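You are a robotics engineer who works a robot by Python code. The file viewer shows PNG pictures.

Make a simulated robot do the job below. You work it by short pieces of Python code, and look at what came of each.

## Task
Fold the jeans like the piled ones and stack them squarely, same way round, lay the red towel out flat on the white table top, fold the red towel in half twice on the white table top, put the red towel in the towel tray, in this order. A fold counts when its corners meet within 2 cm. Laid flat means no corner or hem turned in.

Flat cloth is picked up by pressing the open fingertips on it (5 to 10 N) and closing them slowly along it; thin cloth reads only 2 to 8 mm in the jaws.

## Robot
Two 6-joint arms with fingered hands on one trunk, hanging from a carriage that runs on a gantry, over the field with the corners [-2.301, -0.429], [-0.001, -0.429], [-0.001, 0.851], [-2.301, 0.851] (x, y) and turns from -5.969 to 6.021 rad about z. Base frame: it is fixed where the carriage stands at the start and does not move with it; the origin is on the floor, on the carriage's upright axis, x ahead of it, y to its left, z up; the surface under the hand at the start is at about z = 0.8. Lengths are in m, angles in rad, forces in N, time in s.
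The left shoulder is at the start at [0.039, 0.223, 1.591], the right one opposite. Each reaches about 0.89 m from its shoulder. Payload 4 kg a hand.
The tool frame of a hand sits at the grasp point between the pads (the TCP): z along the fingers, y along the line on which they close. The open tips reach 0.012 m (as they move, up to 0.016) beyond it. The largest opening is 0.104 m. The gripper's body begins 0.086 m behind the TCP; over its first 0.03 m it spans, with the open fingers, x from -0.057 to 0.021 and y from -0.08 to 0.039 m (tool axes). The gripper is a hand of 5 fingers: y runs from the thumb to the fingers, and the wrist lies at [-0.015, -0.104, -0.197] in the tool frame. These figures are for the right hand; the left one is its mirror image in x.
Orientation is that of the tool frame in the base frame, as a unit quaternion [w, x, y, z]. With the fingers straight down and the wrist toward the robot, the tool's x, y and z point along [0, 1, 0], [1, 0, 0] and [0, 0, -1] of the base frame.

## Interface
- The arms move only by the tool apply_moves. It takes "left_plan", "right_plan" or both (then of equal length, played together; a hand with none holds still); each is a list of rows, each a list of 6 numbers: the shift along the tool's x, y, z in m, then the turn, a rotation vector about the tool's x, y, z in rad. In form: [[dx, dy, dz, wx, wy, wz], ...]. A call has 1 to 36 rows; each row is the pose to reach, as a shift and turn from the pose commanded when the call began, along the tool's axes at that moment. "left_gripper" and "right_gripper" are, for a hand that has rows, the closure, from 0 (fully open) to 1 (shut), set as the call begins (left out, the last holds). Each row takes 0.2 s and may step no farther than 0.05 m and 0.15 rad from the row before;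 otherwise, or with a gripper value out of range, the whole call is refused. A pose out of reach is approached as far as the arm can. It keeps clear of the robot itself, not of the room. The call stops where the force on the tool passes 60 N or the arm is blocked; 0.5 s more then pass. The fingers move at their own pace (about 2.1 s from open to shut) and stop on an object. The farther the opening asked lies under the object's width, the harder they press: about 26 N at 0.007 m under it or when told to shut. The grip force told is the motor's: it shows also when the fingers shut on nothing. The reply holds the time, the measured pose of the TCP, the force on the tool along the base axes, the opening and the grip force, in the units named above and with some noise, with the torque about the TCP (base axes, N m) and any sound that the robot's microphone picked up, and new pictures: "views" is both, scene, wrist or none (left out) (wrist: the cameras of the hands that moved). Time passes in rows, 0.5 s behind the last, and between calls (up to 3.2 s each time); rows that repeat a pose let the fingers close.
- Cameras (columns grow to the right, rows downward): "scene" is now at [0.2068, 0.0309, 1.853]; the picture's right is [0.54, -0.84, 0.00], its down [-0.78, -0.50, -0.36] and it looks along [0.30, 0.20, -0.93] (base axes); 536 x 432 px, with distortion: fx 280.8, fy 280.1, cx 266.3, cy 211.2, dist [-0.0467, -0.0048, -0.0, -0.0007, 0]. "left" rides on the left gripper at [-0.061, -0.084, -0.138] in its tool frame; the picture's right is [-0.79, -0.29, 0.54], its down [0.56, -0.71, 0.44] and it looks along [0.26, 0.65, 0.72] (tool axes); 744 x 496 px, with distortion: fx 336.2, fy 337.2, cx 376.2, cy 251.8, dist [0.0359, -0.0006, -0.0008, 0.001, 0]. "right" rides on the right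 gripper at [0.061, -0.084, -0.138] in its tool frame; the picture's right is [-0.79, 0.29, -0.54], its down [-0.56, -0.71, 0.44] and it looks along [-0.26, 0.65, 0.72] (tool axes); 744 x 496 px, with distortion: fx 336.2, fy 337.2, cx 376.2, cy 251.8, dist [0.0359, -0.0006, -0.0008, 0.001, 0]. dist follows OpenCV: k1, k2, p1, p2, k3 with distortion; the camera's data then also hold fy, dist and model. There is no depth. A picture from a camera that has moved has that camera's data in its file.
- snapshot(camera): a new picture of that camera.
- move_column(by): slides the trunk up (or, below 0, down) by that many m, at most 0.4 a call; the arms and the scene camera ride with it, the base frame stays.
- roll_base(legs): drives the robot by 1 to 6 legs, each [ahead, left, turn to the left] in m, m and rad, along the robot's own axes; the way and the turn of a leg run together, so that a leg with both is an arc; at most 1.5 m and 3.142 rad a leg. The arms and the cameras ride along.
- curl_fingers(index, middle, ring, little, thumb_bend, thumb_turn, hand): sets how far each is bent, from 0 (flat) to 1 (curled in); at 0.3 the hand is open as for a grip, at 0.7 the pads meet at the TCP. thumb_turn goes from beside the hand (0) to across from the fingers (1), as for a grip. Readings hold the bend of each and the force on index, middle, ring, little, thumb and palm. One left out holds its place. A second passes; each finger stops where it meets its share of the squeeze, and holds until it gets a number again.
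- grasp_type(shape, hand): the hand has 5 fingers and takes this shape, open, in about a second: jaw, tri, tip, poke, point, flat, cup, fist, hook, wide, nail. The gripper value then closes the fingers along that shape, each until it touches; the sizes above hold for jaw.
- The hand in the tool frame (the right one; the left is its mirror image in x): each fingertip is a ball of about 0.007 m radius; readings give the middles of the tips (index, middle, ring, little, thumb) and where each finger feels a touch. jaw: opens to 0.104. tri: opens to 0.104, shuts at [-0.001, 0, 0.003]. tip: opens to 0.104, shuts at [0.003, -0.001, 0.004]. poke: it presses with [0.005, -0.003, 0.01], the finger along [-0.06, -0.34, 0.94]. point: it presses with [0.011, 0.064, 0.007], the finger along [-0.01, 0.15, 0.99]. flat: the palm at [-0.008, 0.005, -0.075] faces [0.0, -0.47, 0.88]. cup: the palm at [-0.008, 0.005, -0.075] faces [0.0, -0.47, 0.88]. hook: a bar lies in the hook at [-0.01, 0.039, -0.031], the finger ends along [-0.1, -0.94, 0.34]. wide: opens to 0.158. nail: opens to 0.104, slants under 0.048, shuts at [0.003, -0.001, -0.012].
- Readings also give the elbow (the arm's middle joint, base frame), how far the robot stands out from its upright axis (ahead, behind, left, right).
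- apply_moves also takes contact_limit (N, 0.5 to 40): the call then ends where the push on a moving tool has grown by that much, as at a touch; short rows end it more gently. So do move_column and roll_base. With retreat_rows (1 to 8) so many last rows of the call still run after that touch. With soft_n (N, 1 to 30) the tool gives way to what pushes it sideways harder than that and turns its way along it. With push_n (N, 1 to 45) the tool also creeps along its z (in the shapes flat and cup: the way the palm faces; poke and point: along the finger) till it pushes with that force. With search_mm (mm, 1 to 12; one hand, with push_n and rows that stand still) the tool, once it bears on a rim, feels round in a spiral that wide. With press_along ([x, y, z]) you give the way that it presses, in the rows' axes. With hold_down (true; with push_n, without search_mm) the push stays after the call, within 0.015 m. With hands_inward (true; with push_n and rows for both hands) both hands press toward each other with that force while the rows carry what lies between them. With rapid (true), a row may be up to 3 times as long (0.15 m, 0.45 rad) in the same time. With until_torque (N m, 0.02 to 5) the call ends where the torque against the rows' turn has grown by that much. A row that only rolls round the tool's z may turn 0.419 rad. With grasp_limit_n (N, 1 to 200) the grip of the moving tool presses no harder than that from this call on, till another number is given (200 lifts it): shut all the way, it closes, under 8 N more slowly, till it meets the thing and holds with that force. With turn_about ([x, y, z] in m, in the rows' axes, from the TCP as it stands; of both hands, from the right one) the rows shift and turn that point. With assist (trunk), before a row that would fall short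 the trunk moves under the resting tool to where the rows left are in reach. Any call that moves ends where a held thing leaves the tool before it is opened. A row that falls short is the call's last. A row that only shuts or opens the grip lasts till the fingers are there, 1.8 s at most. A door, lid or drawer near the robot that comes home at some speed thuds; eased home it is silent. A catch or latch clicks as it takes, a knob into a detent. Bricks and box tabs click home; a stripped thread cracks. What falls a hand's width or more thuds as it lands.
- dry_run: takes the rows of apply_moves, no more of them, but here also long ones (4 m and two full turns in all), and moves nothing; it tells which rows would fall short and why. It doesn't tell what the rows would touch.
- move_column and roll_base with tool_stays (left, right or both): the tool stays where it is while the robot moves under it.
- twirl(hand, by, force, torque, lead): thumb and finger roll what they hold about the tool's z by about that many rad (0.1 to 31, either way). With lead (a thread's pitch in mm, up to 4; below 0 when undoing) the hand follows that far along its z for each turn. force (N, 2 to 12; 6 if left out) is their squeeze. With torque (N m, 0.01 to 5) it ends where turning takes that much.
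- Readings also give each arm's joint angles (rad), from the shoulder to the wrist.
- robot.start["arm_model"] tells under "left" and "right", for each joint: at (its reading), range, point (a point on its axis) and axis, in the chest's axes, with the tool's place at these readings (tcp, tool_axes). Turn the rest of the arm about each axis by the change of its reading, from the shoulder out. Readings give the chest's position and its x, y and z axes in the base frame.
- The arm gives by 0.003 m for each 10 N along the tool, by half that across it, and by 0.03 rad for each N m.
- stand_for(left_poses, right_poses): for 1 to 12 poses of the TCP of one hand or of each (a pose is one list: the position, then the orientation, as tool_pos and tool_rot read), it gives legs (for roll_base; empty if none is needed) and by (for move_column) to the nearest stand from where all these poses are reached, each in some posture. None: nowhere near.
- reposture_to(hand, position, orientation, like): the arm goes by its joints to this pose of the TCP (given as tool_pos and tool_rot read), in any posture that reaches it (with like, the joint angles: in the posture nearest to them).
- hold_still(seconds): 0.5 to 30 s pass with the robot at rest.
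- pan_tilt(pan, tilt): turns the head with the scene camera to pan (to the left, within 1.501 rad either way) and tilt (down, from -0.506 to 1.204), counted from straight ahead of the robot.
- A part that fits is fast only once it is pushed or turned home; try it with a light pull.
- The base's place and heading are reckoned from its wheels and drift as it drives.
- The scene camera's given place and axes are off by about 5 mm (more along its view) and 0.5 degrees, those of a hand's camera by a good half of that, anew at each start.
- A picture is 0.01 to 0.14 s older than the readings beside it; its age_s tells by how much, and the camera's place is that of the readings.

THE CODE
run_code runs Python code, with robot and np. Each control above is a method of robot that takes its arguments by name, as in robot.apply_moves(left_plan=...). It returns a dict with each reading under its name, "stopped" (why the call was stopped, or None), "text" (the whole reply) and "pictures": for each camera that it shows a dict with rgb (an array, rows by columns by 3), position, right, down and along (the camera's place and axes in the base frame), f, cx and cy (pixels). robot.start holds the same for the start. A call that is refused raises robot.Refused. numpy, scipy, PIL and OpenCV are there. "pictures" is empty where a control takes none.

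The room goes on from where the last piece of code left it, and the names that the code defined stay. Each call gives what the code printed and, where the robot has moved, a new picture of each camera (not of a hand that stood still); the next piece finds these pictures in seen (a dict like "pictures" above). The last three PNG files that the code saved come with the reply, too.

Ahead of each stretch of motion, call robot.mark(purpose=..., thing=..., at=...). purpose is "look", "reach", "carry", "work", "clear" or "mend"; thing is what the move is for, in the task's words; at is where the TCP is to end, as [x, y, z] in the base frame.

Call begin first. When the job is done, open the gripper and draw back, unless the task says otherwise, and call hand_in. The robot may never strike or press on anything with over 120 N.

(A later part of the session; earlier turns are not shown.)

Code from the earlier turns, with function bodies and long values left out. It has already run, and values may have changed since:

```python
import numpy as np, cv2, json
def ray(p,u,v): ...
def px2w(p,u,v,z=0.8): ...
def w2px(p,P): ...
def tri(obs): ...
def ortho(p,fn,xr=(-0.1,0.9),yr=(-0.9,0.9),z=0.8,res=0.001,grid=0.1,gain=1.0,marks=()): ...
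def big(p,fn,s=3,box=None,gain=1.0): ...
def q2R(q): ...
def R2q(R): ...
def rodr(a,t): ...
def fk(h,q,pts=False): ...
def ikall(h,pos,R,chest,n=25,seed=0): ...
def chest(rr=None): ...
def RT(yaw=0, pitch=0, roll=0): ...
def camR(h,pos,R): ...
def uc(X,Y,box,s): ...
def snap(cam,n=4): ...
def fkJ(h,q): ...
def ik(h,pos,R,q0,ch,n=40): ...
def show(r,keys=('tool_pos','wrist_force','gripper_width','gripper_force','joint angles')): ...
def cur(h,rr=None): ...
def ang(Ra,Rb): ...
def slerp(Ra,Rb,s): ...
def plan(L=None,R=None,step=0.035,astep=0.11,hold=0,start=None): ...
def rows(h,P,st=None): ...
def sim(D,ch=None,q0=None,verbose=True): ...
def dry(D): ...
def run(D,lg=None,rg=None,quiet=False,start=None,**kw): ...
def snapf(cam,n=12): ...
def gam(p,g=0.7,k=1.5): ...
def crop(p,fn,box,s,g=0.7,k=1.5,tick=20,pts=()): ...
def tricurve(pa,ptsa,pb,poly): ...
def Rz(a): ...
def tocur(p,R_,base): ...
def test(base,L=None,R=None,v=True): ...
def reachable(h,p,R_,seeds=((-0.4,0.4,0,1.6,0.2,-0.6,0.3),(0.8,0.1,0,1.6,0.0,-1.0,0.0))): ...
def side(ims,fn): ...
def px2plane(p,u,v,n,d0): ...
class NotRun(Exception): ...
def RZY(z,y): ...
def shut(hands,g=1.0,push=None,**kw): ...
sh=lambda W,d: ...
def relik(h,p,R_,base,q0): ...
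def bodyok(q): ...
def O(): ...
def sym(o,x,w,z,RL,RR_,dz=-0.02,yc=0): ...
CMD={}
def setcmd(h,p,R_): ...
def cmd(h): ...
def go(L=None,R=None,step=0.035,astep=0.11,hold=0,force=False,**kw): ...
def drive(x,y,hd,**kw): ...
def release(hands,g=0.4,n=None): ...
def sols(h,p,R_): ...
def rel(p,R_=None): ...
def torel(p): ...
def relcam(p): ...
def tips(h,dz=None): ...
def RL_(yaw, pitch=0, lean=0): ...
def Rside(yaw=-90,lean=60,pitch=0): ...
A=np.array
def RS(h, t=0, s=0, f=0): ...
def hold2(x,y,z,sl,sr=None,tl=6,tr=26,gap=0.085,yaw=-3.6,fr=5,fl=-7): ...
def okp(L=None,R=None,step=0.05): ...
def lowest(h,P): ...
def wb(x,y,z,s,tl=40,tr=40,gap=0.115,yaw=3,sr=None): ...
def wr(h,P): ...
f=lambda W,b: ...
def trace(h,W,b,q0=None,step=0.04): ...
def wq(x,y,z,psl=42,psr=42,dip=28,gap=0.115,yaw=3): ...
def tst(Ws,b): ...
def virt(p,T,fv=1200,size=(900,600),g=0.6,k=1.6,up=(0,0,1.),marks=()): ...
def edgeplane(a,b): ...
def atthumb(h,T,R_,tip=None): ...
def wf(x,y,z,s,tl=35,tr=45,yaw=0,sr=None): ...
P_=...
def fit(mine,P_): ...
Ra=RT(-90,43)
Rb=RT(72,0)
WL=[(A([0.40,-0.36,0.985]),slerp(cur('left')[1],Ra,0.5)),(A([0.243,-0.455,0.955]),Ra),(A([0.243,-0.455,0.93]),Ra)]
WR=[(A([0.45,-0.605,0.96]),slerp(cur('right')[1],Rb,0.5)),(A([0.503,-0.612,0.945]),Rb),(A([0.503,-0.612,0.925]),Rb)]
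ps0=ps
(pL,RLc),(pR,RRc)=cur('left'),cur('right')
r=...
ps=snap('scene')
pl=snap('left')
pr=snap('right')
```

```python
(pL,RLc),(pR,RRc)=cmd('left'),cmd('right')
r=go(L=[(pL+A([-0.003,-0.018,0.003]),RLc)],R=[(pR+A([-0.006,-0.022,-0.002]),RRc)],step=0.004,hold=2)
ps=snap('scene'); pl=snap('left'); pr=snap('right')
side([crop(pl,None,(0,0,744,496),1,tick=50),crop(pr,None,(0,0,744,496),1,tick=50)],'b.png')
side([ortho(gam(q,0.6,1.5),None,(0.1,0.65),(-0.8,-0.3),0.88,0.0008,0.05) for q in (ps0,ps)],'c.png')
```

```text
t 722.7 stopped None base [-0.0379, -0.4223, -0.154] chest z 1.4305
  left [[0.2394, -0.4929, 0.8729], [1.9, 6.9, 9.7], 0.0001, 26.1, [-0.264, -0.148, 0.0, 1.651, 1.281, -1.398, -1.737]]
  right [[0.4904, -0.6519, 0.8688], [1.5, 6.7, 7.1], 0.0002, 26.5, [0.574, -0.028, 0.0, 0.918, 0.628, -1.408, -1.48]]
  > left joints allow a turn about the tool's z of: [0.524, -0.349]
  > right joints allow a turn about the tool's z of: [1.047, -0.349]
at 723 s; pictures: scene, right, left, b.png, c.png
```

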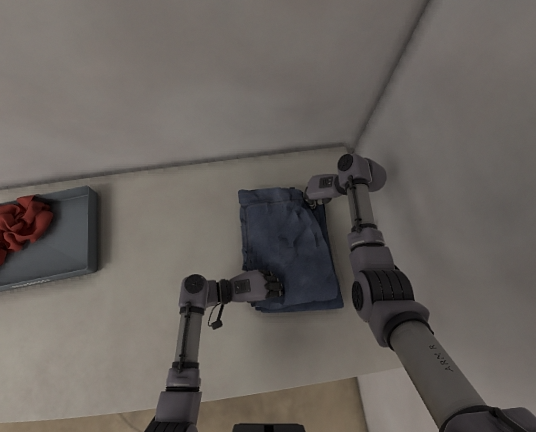

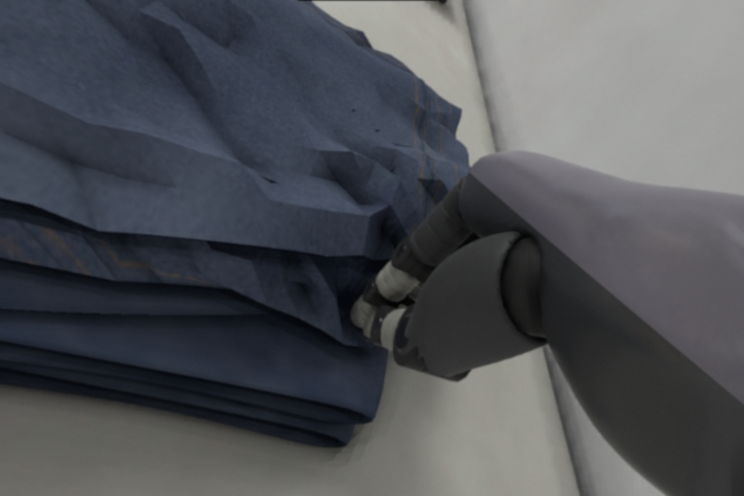

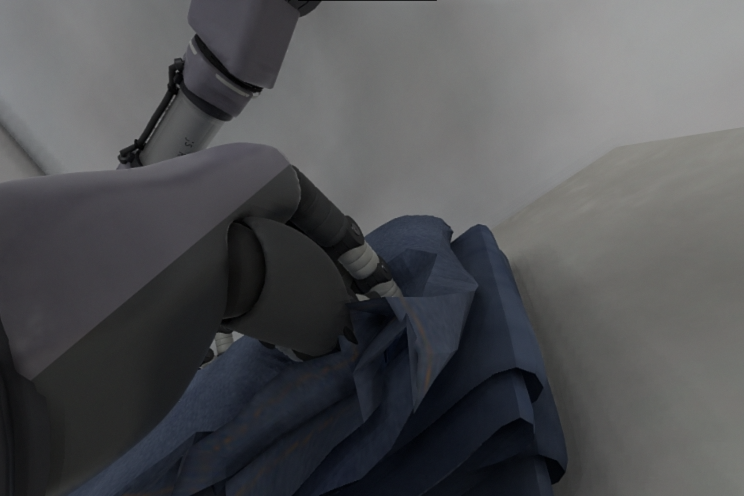

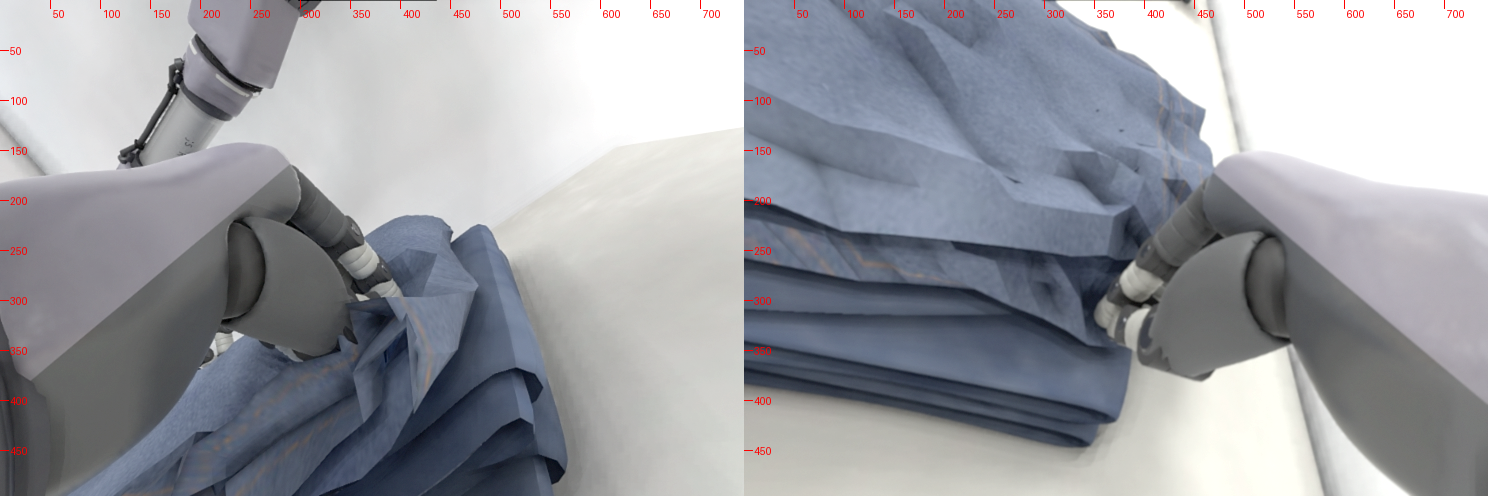

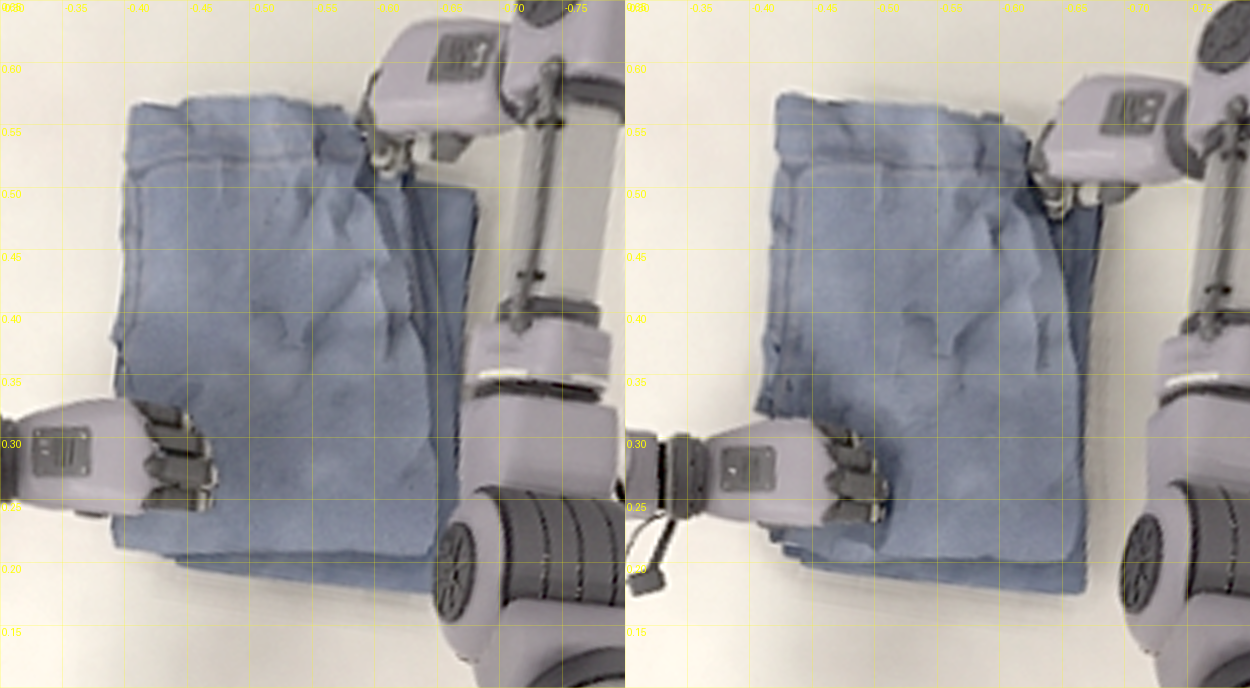

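```python
(pL,RLc),(pR,RRc)=cmd('left'),cmd('right')
r=go(L=[(pL+A([-0.005,-0.021,0.001]),RLc)],R=[(pR+A([-0.007,-0.028,-0.003]),RRc)],step=0.005,hold=2)
ps=snap('scene'); pl=snap('left'); pr=snap('right')
side([crop(pl,None,(0,0,744,496),1,tick=50),crop(pr,None,(0,0,744,496),1,tick=50)],'b.png')
side([ortho(gam(q,0.6,1.5),None,(0.1,0.65),(-0.8,-0.3),0.88,0.0008,0.05) for q in (ps0,ps)],'c.png')
```

```text
sim left n 8 maxdq 0.03 end [-0.26 -0.21  0.    1.62  1.23 -1.4  -1.76] min|q5| 1.40 bad []
 sim right n 8 maxdq 0.01 end [ 0.57  0.03  0.    0.9   0.67 -1.42 -1.52] min|q5| 1.41 bad []
Traceback (most recent call last):
  File "code211", line 2, in <module>
    r=go(L=[(pL+A([-0.005,-0.021,0.001]),RLc)],R=[(pR+A([-0.007,-0.028,-0.003]),RRc)],step=0.005,hold=2)
  File "code79", line 15, in go
    sim(D); raise NotRun(d.split('\n')[0][:500])
            ^^^^^^^^^^^^^^^^^^^^^^^^^^^^^^^^^^^^
NotRun: left hand would fall short: row 5, 6, 7, 8 (row 5: the arm would meet the robot's body; short by 0.005 m and 0.0 rad; another posture of the arm reaches the last pose; with assist the robot looks for a place from which the rows are in reach)
at 726 s; pictures: scene
```

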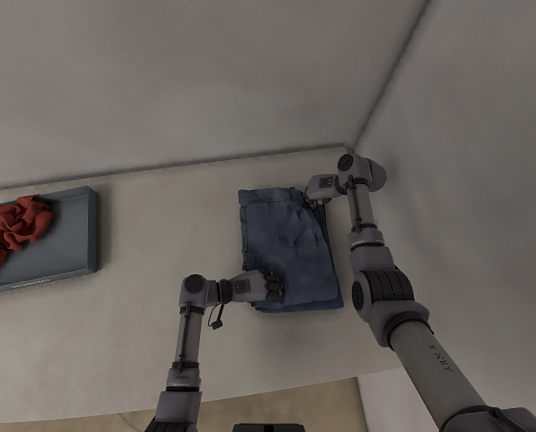

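```python
done=False
for yl,pl_ in ((-95,52),(-100,55),(-100,58)):
    Rn=RT(yl,pl_); WL=[(pL+A([-0.005,-0.02,0.001]),Rn)]; WR=[(pR+A([-0.007,-0.028,-0.003]),RRc)]
    d=okp(WL,WR,step=0.005); print(yl,pl_,d[:80])
    if d.startswith('every'): done=True; break
if done:
    r=go(L=WL,R=WR,step=0.005,hold=2)
    ps=snap('scene'); pl=snap('left'); pr=snap('right')
    side([crop(pl,None,(0,0,744,496),1,tick=50),crop(pr,None,(0,0,744,496),1,tick=50)],'b.png')
    side([ortho(gam(q,0.6,1.5),None,(0.1,0.65),(-0.8,-0.3),0.88,0.0008,0.05) for q in (ps0,ps)],'c.png')
```

```text
-95 52 every row is in reach
t 731.3 stopped None base [-0.0379, -0.4223, -0.154] chest z 1.4305
  left [[0.2343, -0.5126, 0.8745], [1.9, 5.7, 7.9], 0.0001, 25.9, [-0.173, -0.136, 0.0, 1.468, 1.426, -1.484, -1.843]]
  right [[0.4849, -0.6776, 0.8687], [1.5, 9.6, 13.9], 0.0002, 26.0, [0.578, 0.023, 0.0, 0.909, 0.681, -1.424, -1.51]]
  > left joints allow a turn about the tool's z of: [0.698, -0.524]
  > right joints allow a turn about the tool's z of: [1.396, -0.349]
at 732 s; pictures: scene, right, left, b.png, c.png
```

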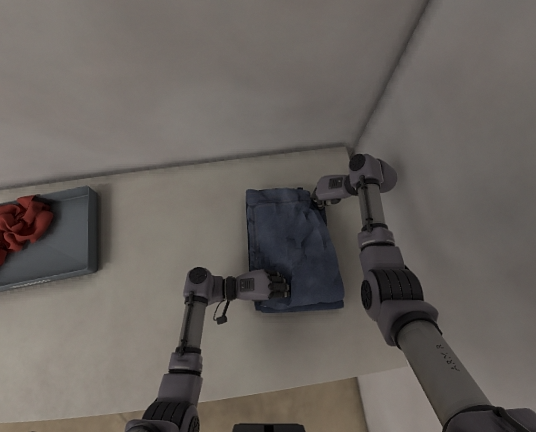

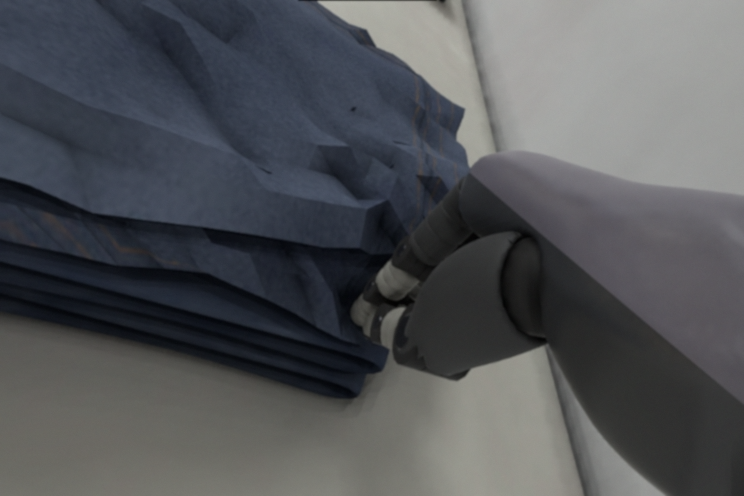

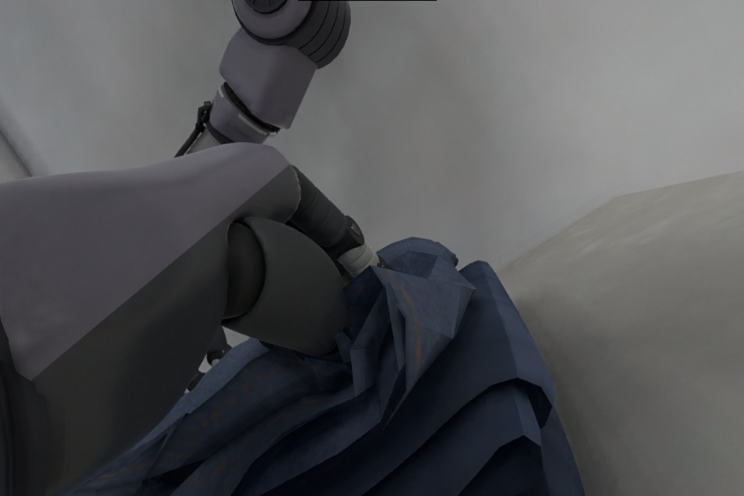

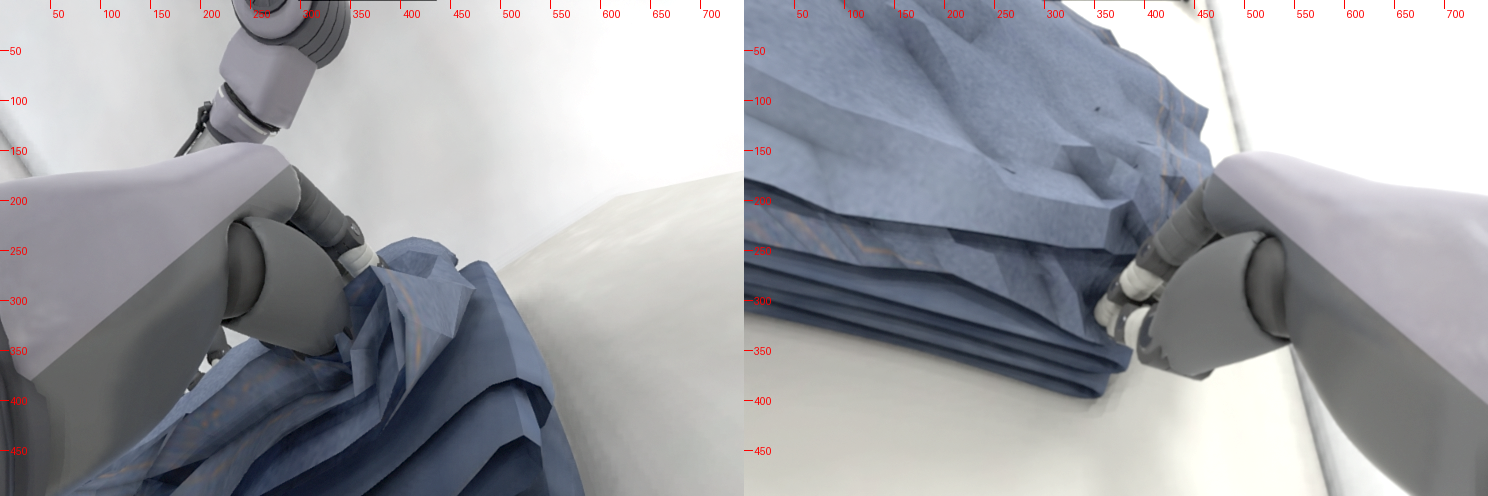

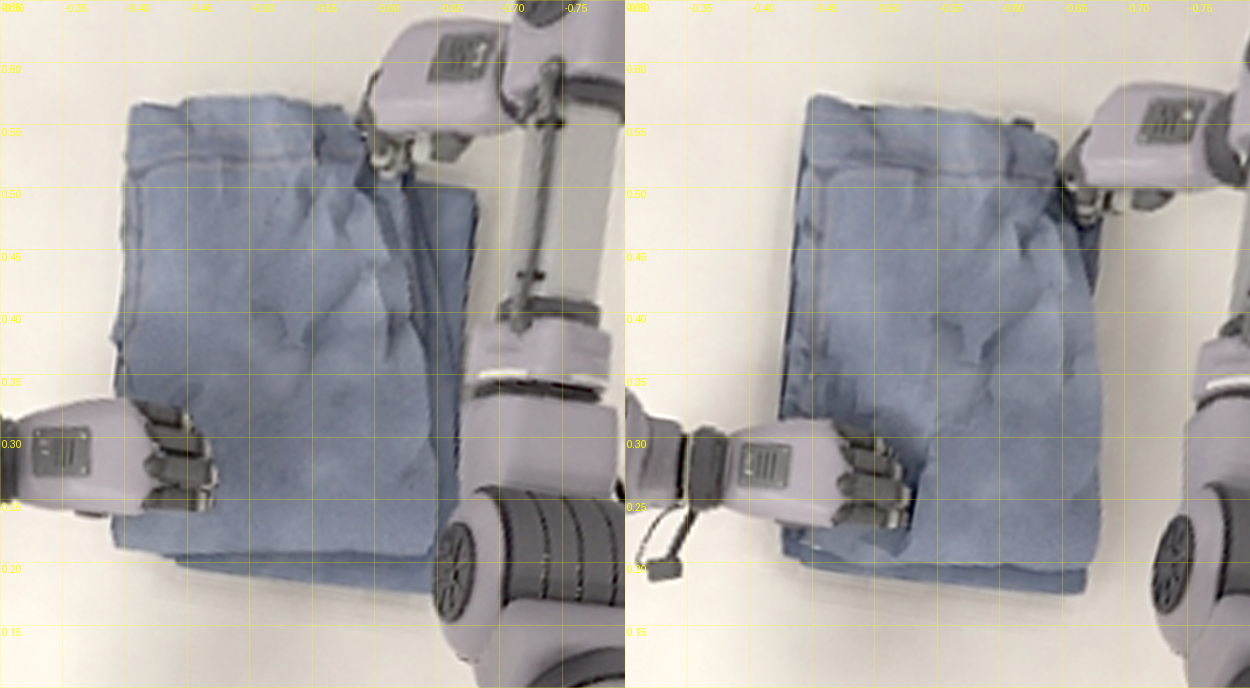

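```python
robot.mark(purpose='clear',thing='jeans',at=[0.46,-0.66,1.0])
(pL,RLc),(pR,RRc)=cmd('left'),cmd('right')
r=go(L=[(pL+A([0,0.004,0.03]),RLc),(A([0.28,-0.36,1.0]),RT(-75,40))],R=[(pR+A([0,0.003,0.03]),RRc),(A([0.45,-0.675,0.99]),RRc)],step=[0.01,0.03],hold=1)
ps=snap('scene'); pl=snap('left'); pr=snap('right')
side([crop(pl,None,(0,0,744,496),1,tick=50),crop(pr,None,(0,0,744,496),1,tick=50)],'b.png')
ortho(gam(ps,0.6,1.5),'c.png',(0.1,0.65),(-0.8,-0.3),0.87,0.0007,0.05,marks=list(P_.values()))
```

```text
t 734.5 stopped None base [-0.0379, -0.4224, -0.154] chest z 1.4302
  left [[0.2792, -0.3606, 1.0003], [0.4, 0.0, 0.1], 0.0001, 25.9, [-0.475, 0.34, 0.0, 2.222, 1.504, -1.019, -1.248]]
  right [[0.448, -0.6745, 0.9885], [0.6, 0.1, -0.5], 0.0002, 25.9, [0.424, 0.023, 0.0, 1.548, 0.681, -1.806, -1.203]]
  > left joints allow a turn about the tool's z of: [1.222, -0.873]
  > right joints allow a turn about the tool's z of: [1.047, -0.349]
at 734 s; pictures: scene, right, left, b.png, c.png
```

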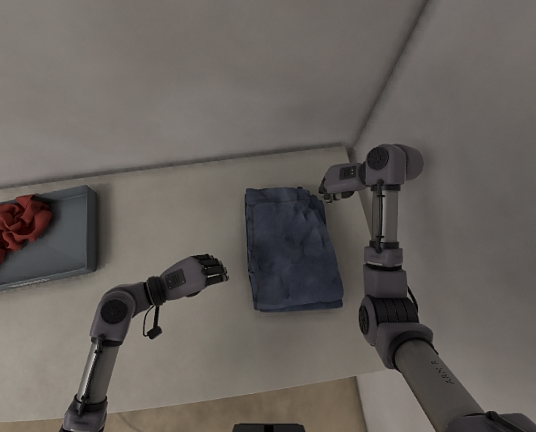

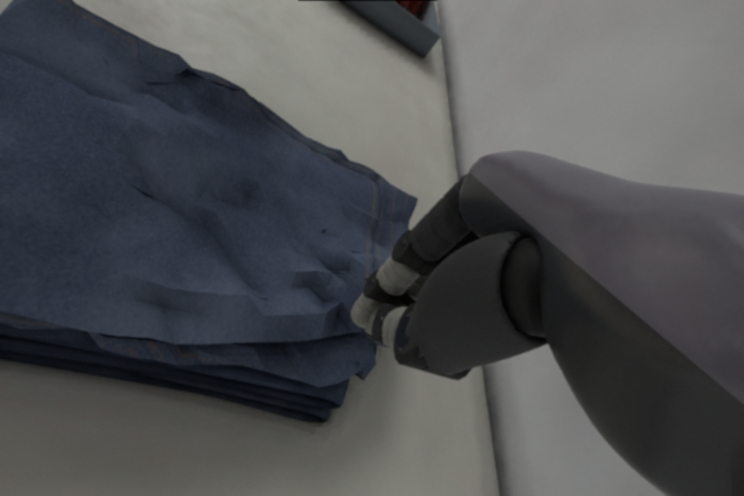

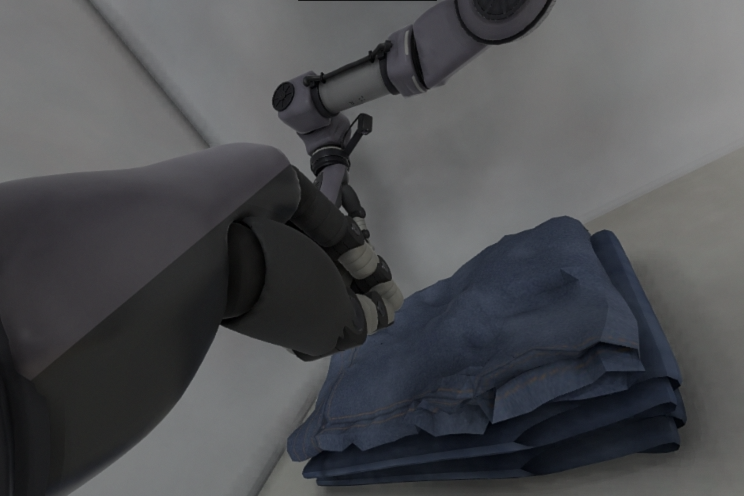

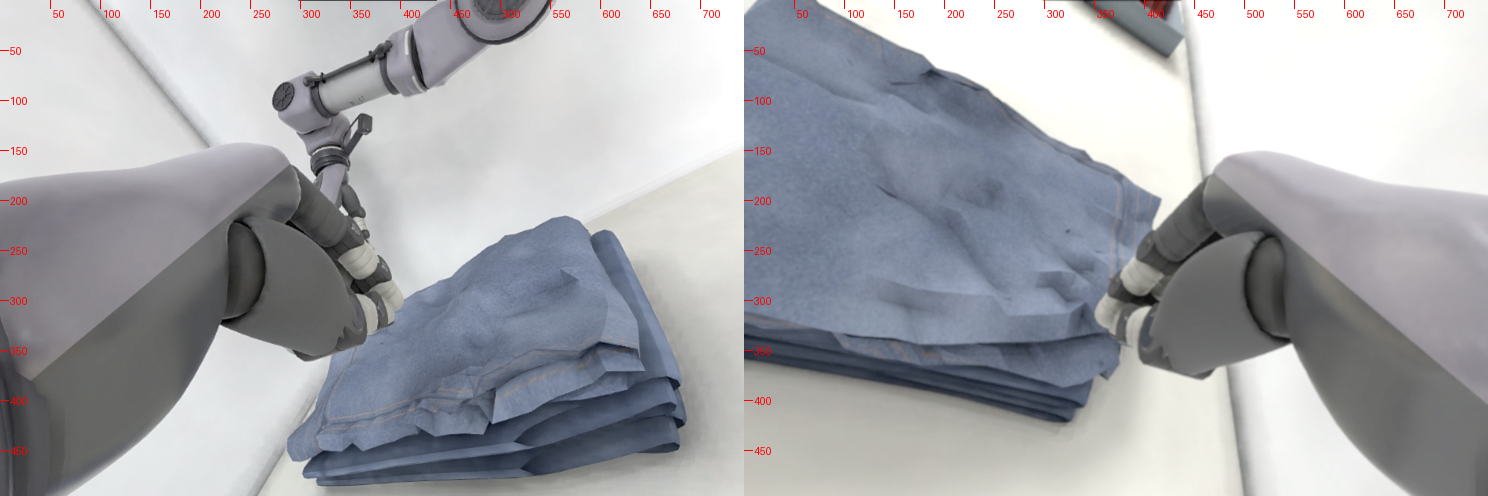

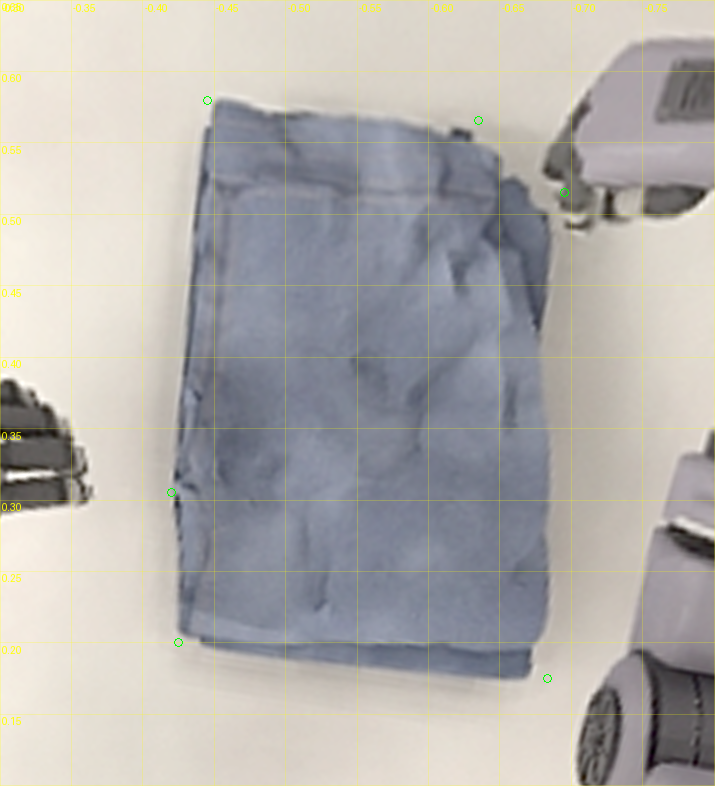

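```python
ps=snap('scene',8)
crop(ps,'a.png',(236,175,346,235),10,g=0.6,k=2.2,tick=10)
I,b_=virt(pl,(0.39,-0.44,0.86),fv=800,size=(1300,500),g=0.6,k=2.2); I.save('b.png')
I,b2=virt(pr,(0.42,-0.66,0.87),fv=800,size=(1300,600),g=0.6,k=2.2); I.save('c.png')
```

```text
at 734 s; pictures: a.png, b.png, c.png
```

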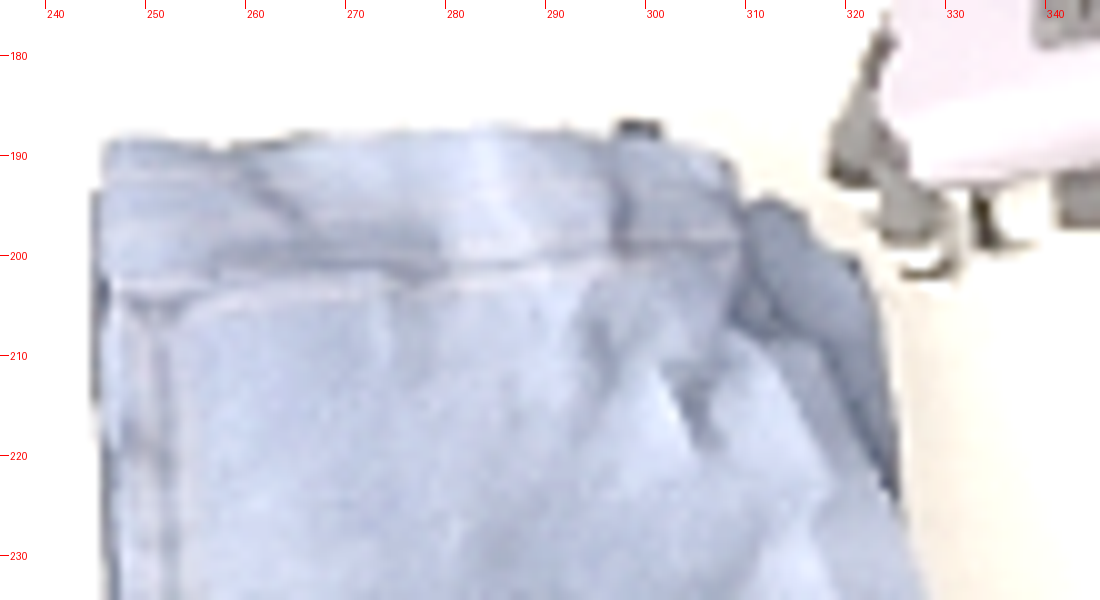

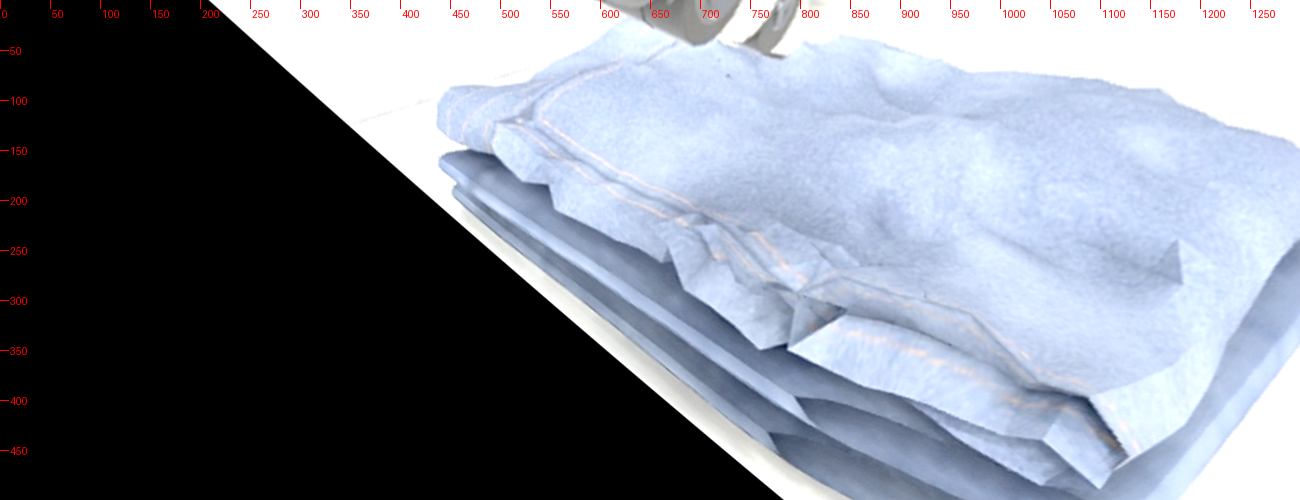

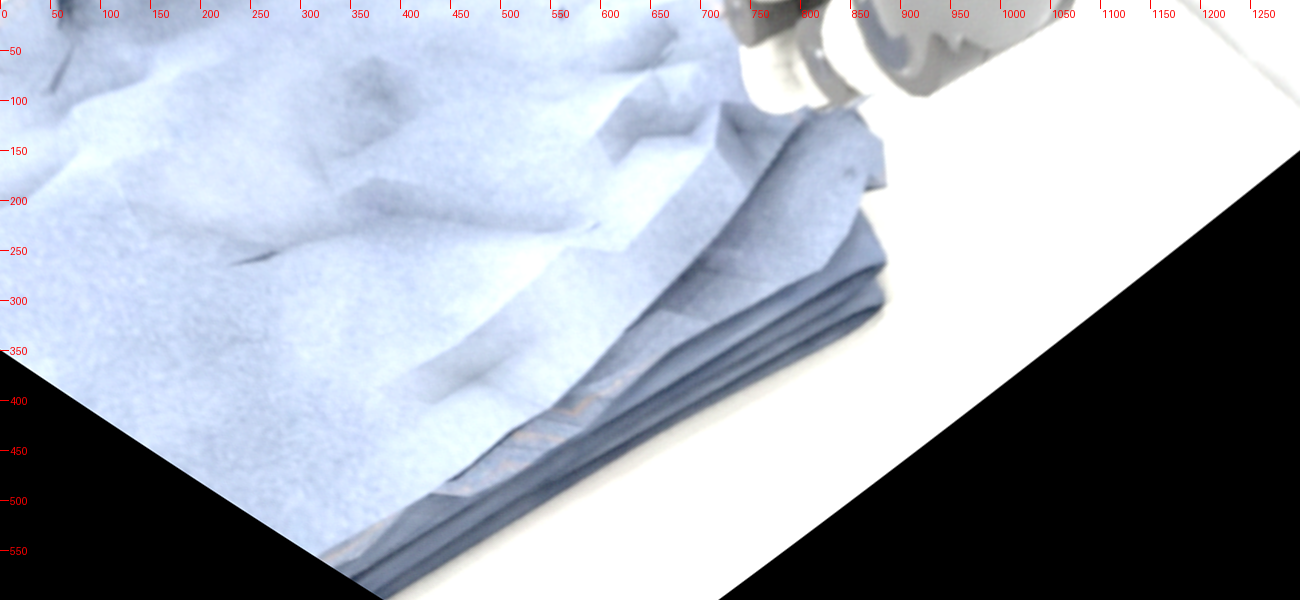

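```python
robot.mark(purpose='work',thing='jeans',at=[0.507,-0.606,0.89])
Rs=RT(75,4)
r=go(R=[(A([0.484,-0.621,0.945]),Rs),(A([0.484,-0.621,0.922]),Rs)],step=[0.025,0.012],quiet=True)
r=go(R=[(A([0.484,-0.621,0.87]),Rs)],step=0.004,contact_limit=3.5,quiet=True)
p0,R0_=cur('right'); pa=[float(v) for v in R0_.T@A([0,0,-1.])]
r=go(R=[(p0+A([0.026,0.016,0]),R0_)],step=0.005,push_n=3,press_along=pa,hold=1)
p0,R0_=cur('right')
r=go(R=[(p0+A([0.002,0,0.03]),R0_),(A([0.44,-0.665,1.01]),R0_)],step=[0.01,0.03],quiet=True)
ps1=ps; ps=snap('scene',8)
side([crop(q,None,(236,175,336,235),7,g=0.7,k=2.0,tick=10) for q in (ps1,ps)],'a.png')
ortho(gam(ps,0.6,1.5),'c.png',(0.1,0.65),(-0.8,-0.3),0.87,0.0007,0.05,marks=list(P_.values()))
```

```text
t 739.0 stopped stopped in row 12 (right hand): the force on the tool changed by as much as was asked; the commanded pose now lies on the row's line, as far along as the tool got base [-0.0379, -0.4223, -0.154] chest z 1.4302
  left [[0.2791, -0.3608, 1.0], [-0.7, -0.1, -0.4], 0.0001, 25.9, [-0.475, 0.34, 0.0, 2.22, 1.504, -1.019, -1.25]]
  right [[0.484, -0.6202, 0.8846], [0.1, -0.1, 3.8], 0.0002, 26.2, [0.529, -0.066, 0.0, 1.035, 0.653, -1.473, -1.468]]
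  > right joints allow a turn about the tool's z of: [0.873, -0.524]
  > stopped in row 12 (right hand): the force on the tool changed by as much as was asked; the commanded pose now lies on the row's line, as far along as the tool got
t 741.0 stopped None base [-0.0379, -0.4223, -0.154] chest z 1.4302
  left [[0.2788, -0.3609, 1.0], [-0.5, -0.9, 0.9], 0.0001, 26.5, [-0.475, 0.34, 0.0, 2.22, 1.504, -1.019, -1.25]]
  right [[0.5082, -0.6056, 0.8833], [-0.2, -0.8, 1.8], 0.0002, 25.6, [0.639, -0.094, 0.0, 0.838, 0.639, -1.393, -1.499]]
  > right joints allow a turn about the tool's z of: [0.698, -0.175]
at 743 s; pictures: scene, right, a.png, c.png
```

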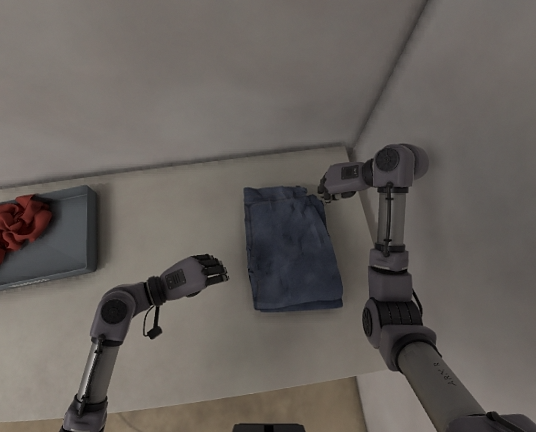

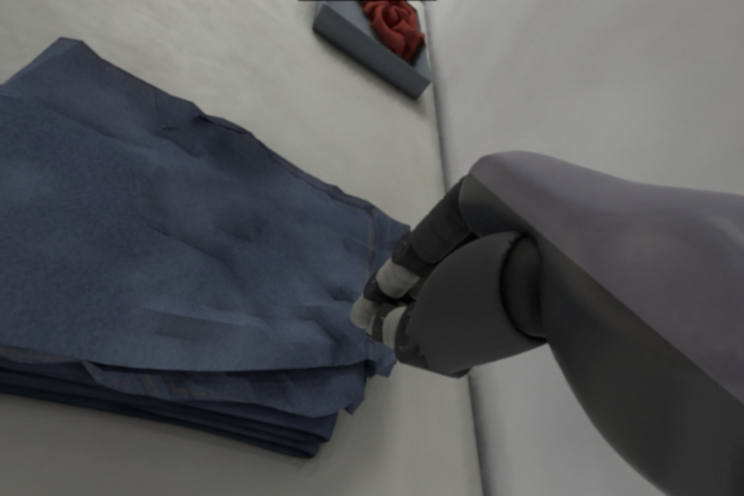

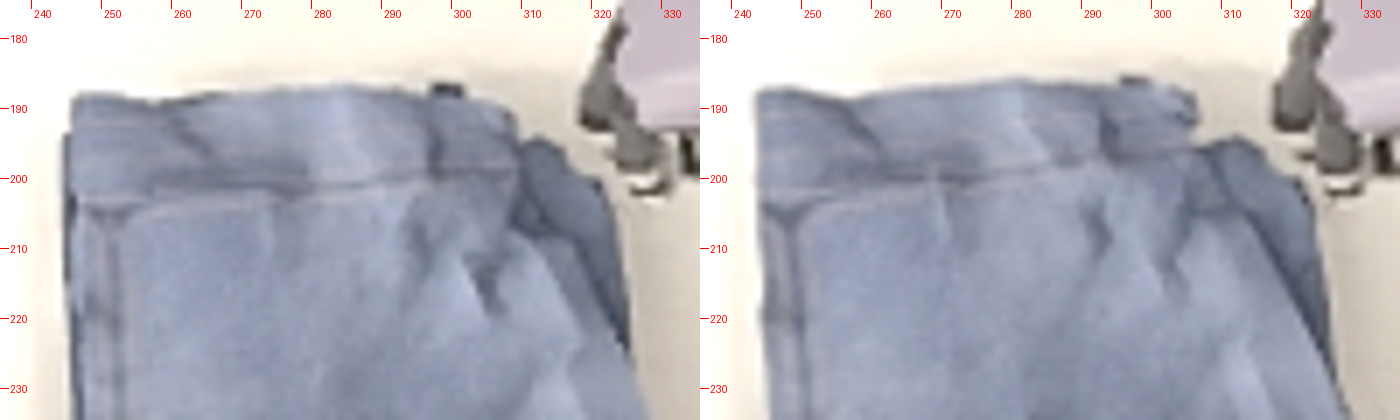

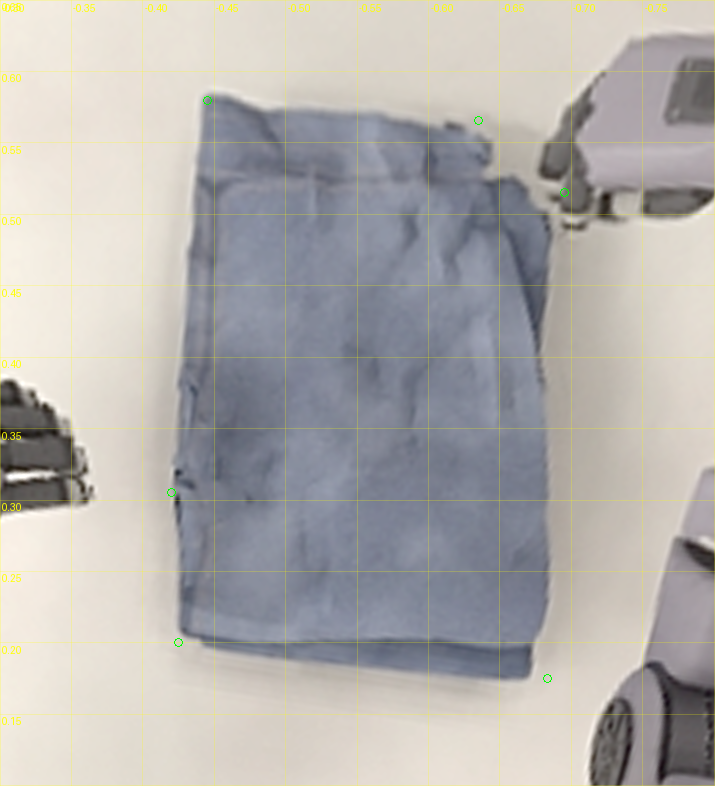

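```python
pr=snap('right',8)
crop(pr,'a.png',(290,310,430,440),8,g=0.7,k=2.6,tick=10)
for z in (0.865,0.88,0.895): print(z,px2w(ps,306,188,z).round(3),px2w(ps,299,185.5,z).round(3),'|',px2w(pr,396,360,z).round(3),px2w(pr,388,377,z).round(3))
```

```text
0.865 [ 0.553 -0.645  0.865] [ 0.565 -0.624  0.865] | [ 0.564 -0.616  0.865] [ 0.554 -0.635  0.865]
0.88 [ 0.546 -0.641  0.88 ] [ 0.558 -0.621  0.88 ] | [ 0.553 -0.623  0.88 ] [ 0.544 -0.641  0.88 ]
0.895 [ 0.539 -0.638  0.895] [ 0.551 -0.618  0.895] | [ 0.542 -0.629  0.895] [ 0.533 -0.646  0.895]
at 744 s; pictures: a.png
```

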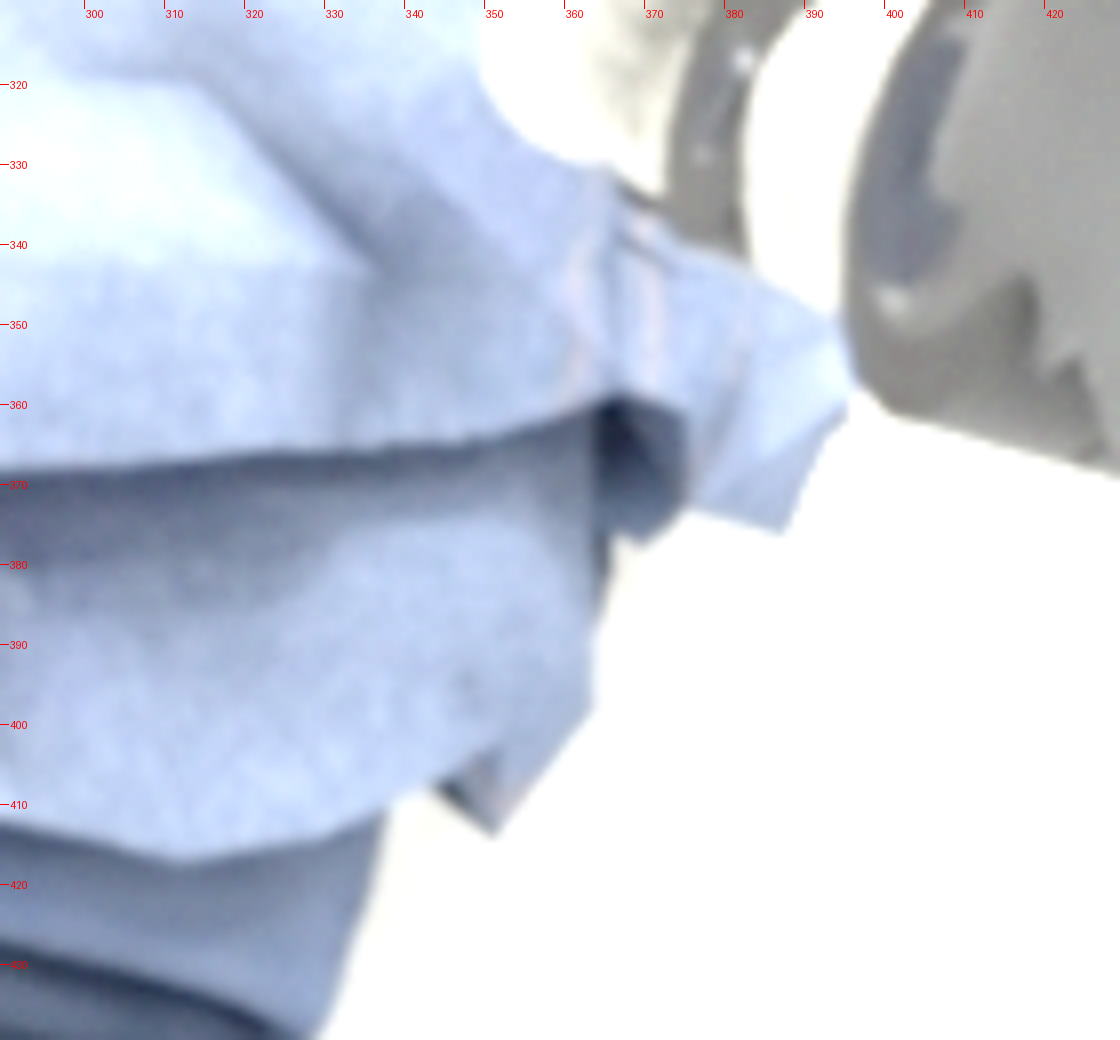

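```python
robot.mark(purpose='mend',thing='jeans',at=[0.458,-0.578,0.885])
r=go(R=[(A([0.44,-0.61,0.945]),Rs),(A([0.44,-0.608,0.915]),Rs)],step=[0.025,0.014],quiet=True)
r=go(R=[(A([0.44,-0.608,0.862]),Rs)],step=0.005,contact_limit=8,quiet=True)
p0,R0_=cur('right'); pa=[float(v) for v in R0_.T@A([0,0,-1.])]
r=go(R=[(p0+A([0.02,0.028,0]),R0_)],step=0.005,push_n=9,press_along=pa,hold=1)
p0,R0_=cur('right')
r=go(R=[(p0+A([0.0,0,0.03]),R0_),(A([0.44,-0.665,1.01]),R0_)],step=[0.008,0.03],quiet=True)
ps1=ps; ps=snap('scene',8); pr=snap('right',8)
side([crop(q,None,(236,175,336,235),7,g=0.7,k=2.0,tick=10) for q in (ps1,ps)],'a.png')
crop(pr,'b.png',(290,310,430,440),6,g=0.7,k=2.6,tick=10)
ortho(gam(ps,0.6,1.5),'c.png',(0.1,0.65),(-0.8,-0.3),0.87,0.0007,0.05,marks=list(P_.values()))
```

```text
t 748.2 stopped stopped in row 9 (right hand): the force on the tool changed by as much as was asked; the commanded pose now lies on the row's line, as far along as the tool got base [-0.0378, -0.4223, -0.154] chest z 1.4301
  left [[0.2791, -0.3608, 1.0], [-0.9, 0.1, 1.1], 0.0001, 26.6, [-0.475, 0.34, 0.0, 2.22, 1.504, -1.019, -1.25]]
  right [[0.441, -0.6061, 0.8827], [-2.1, 0.6, 6.1], 0.0002, 26.5, [0.363, -0.091, 0.0, 1.279, 0.623, -1.538, -1.424]]
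  > right joints allow a turn about the tool's z of: [0.698, -1.047]
  > stopped in row 9 (right hand): the force on the tool changed by as much as was asked; the commanded pose now lies on the row's line, as far along as the tool got
t 750.1 stopped None base [-0.0379, -0.4223, -0.154] chest z 1.4289
  left [[0.279, -0.3608, 0.9994], [-1.1, -0.5, 0.0], 0.0001, 26.1, [-0.475, 0.34, 0.0, 2.22, 1.504, -1.019, -1.25]]
  right [[0.4607, -0.5814, 0.8813], [-4.3, -3.8, 7.8], 0.0002, 26.2, [0.421, -0.145, 0.0, 1.176, 0.571, -1.485, -1.428]]
  > right joints allow a turn about the tool's z of: [0.349, -0.698]
at 753 s; pictures: scene, right, a.png, b.png, c.png
```

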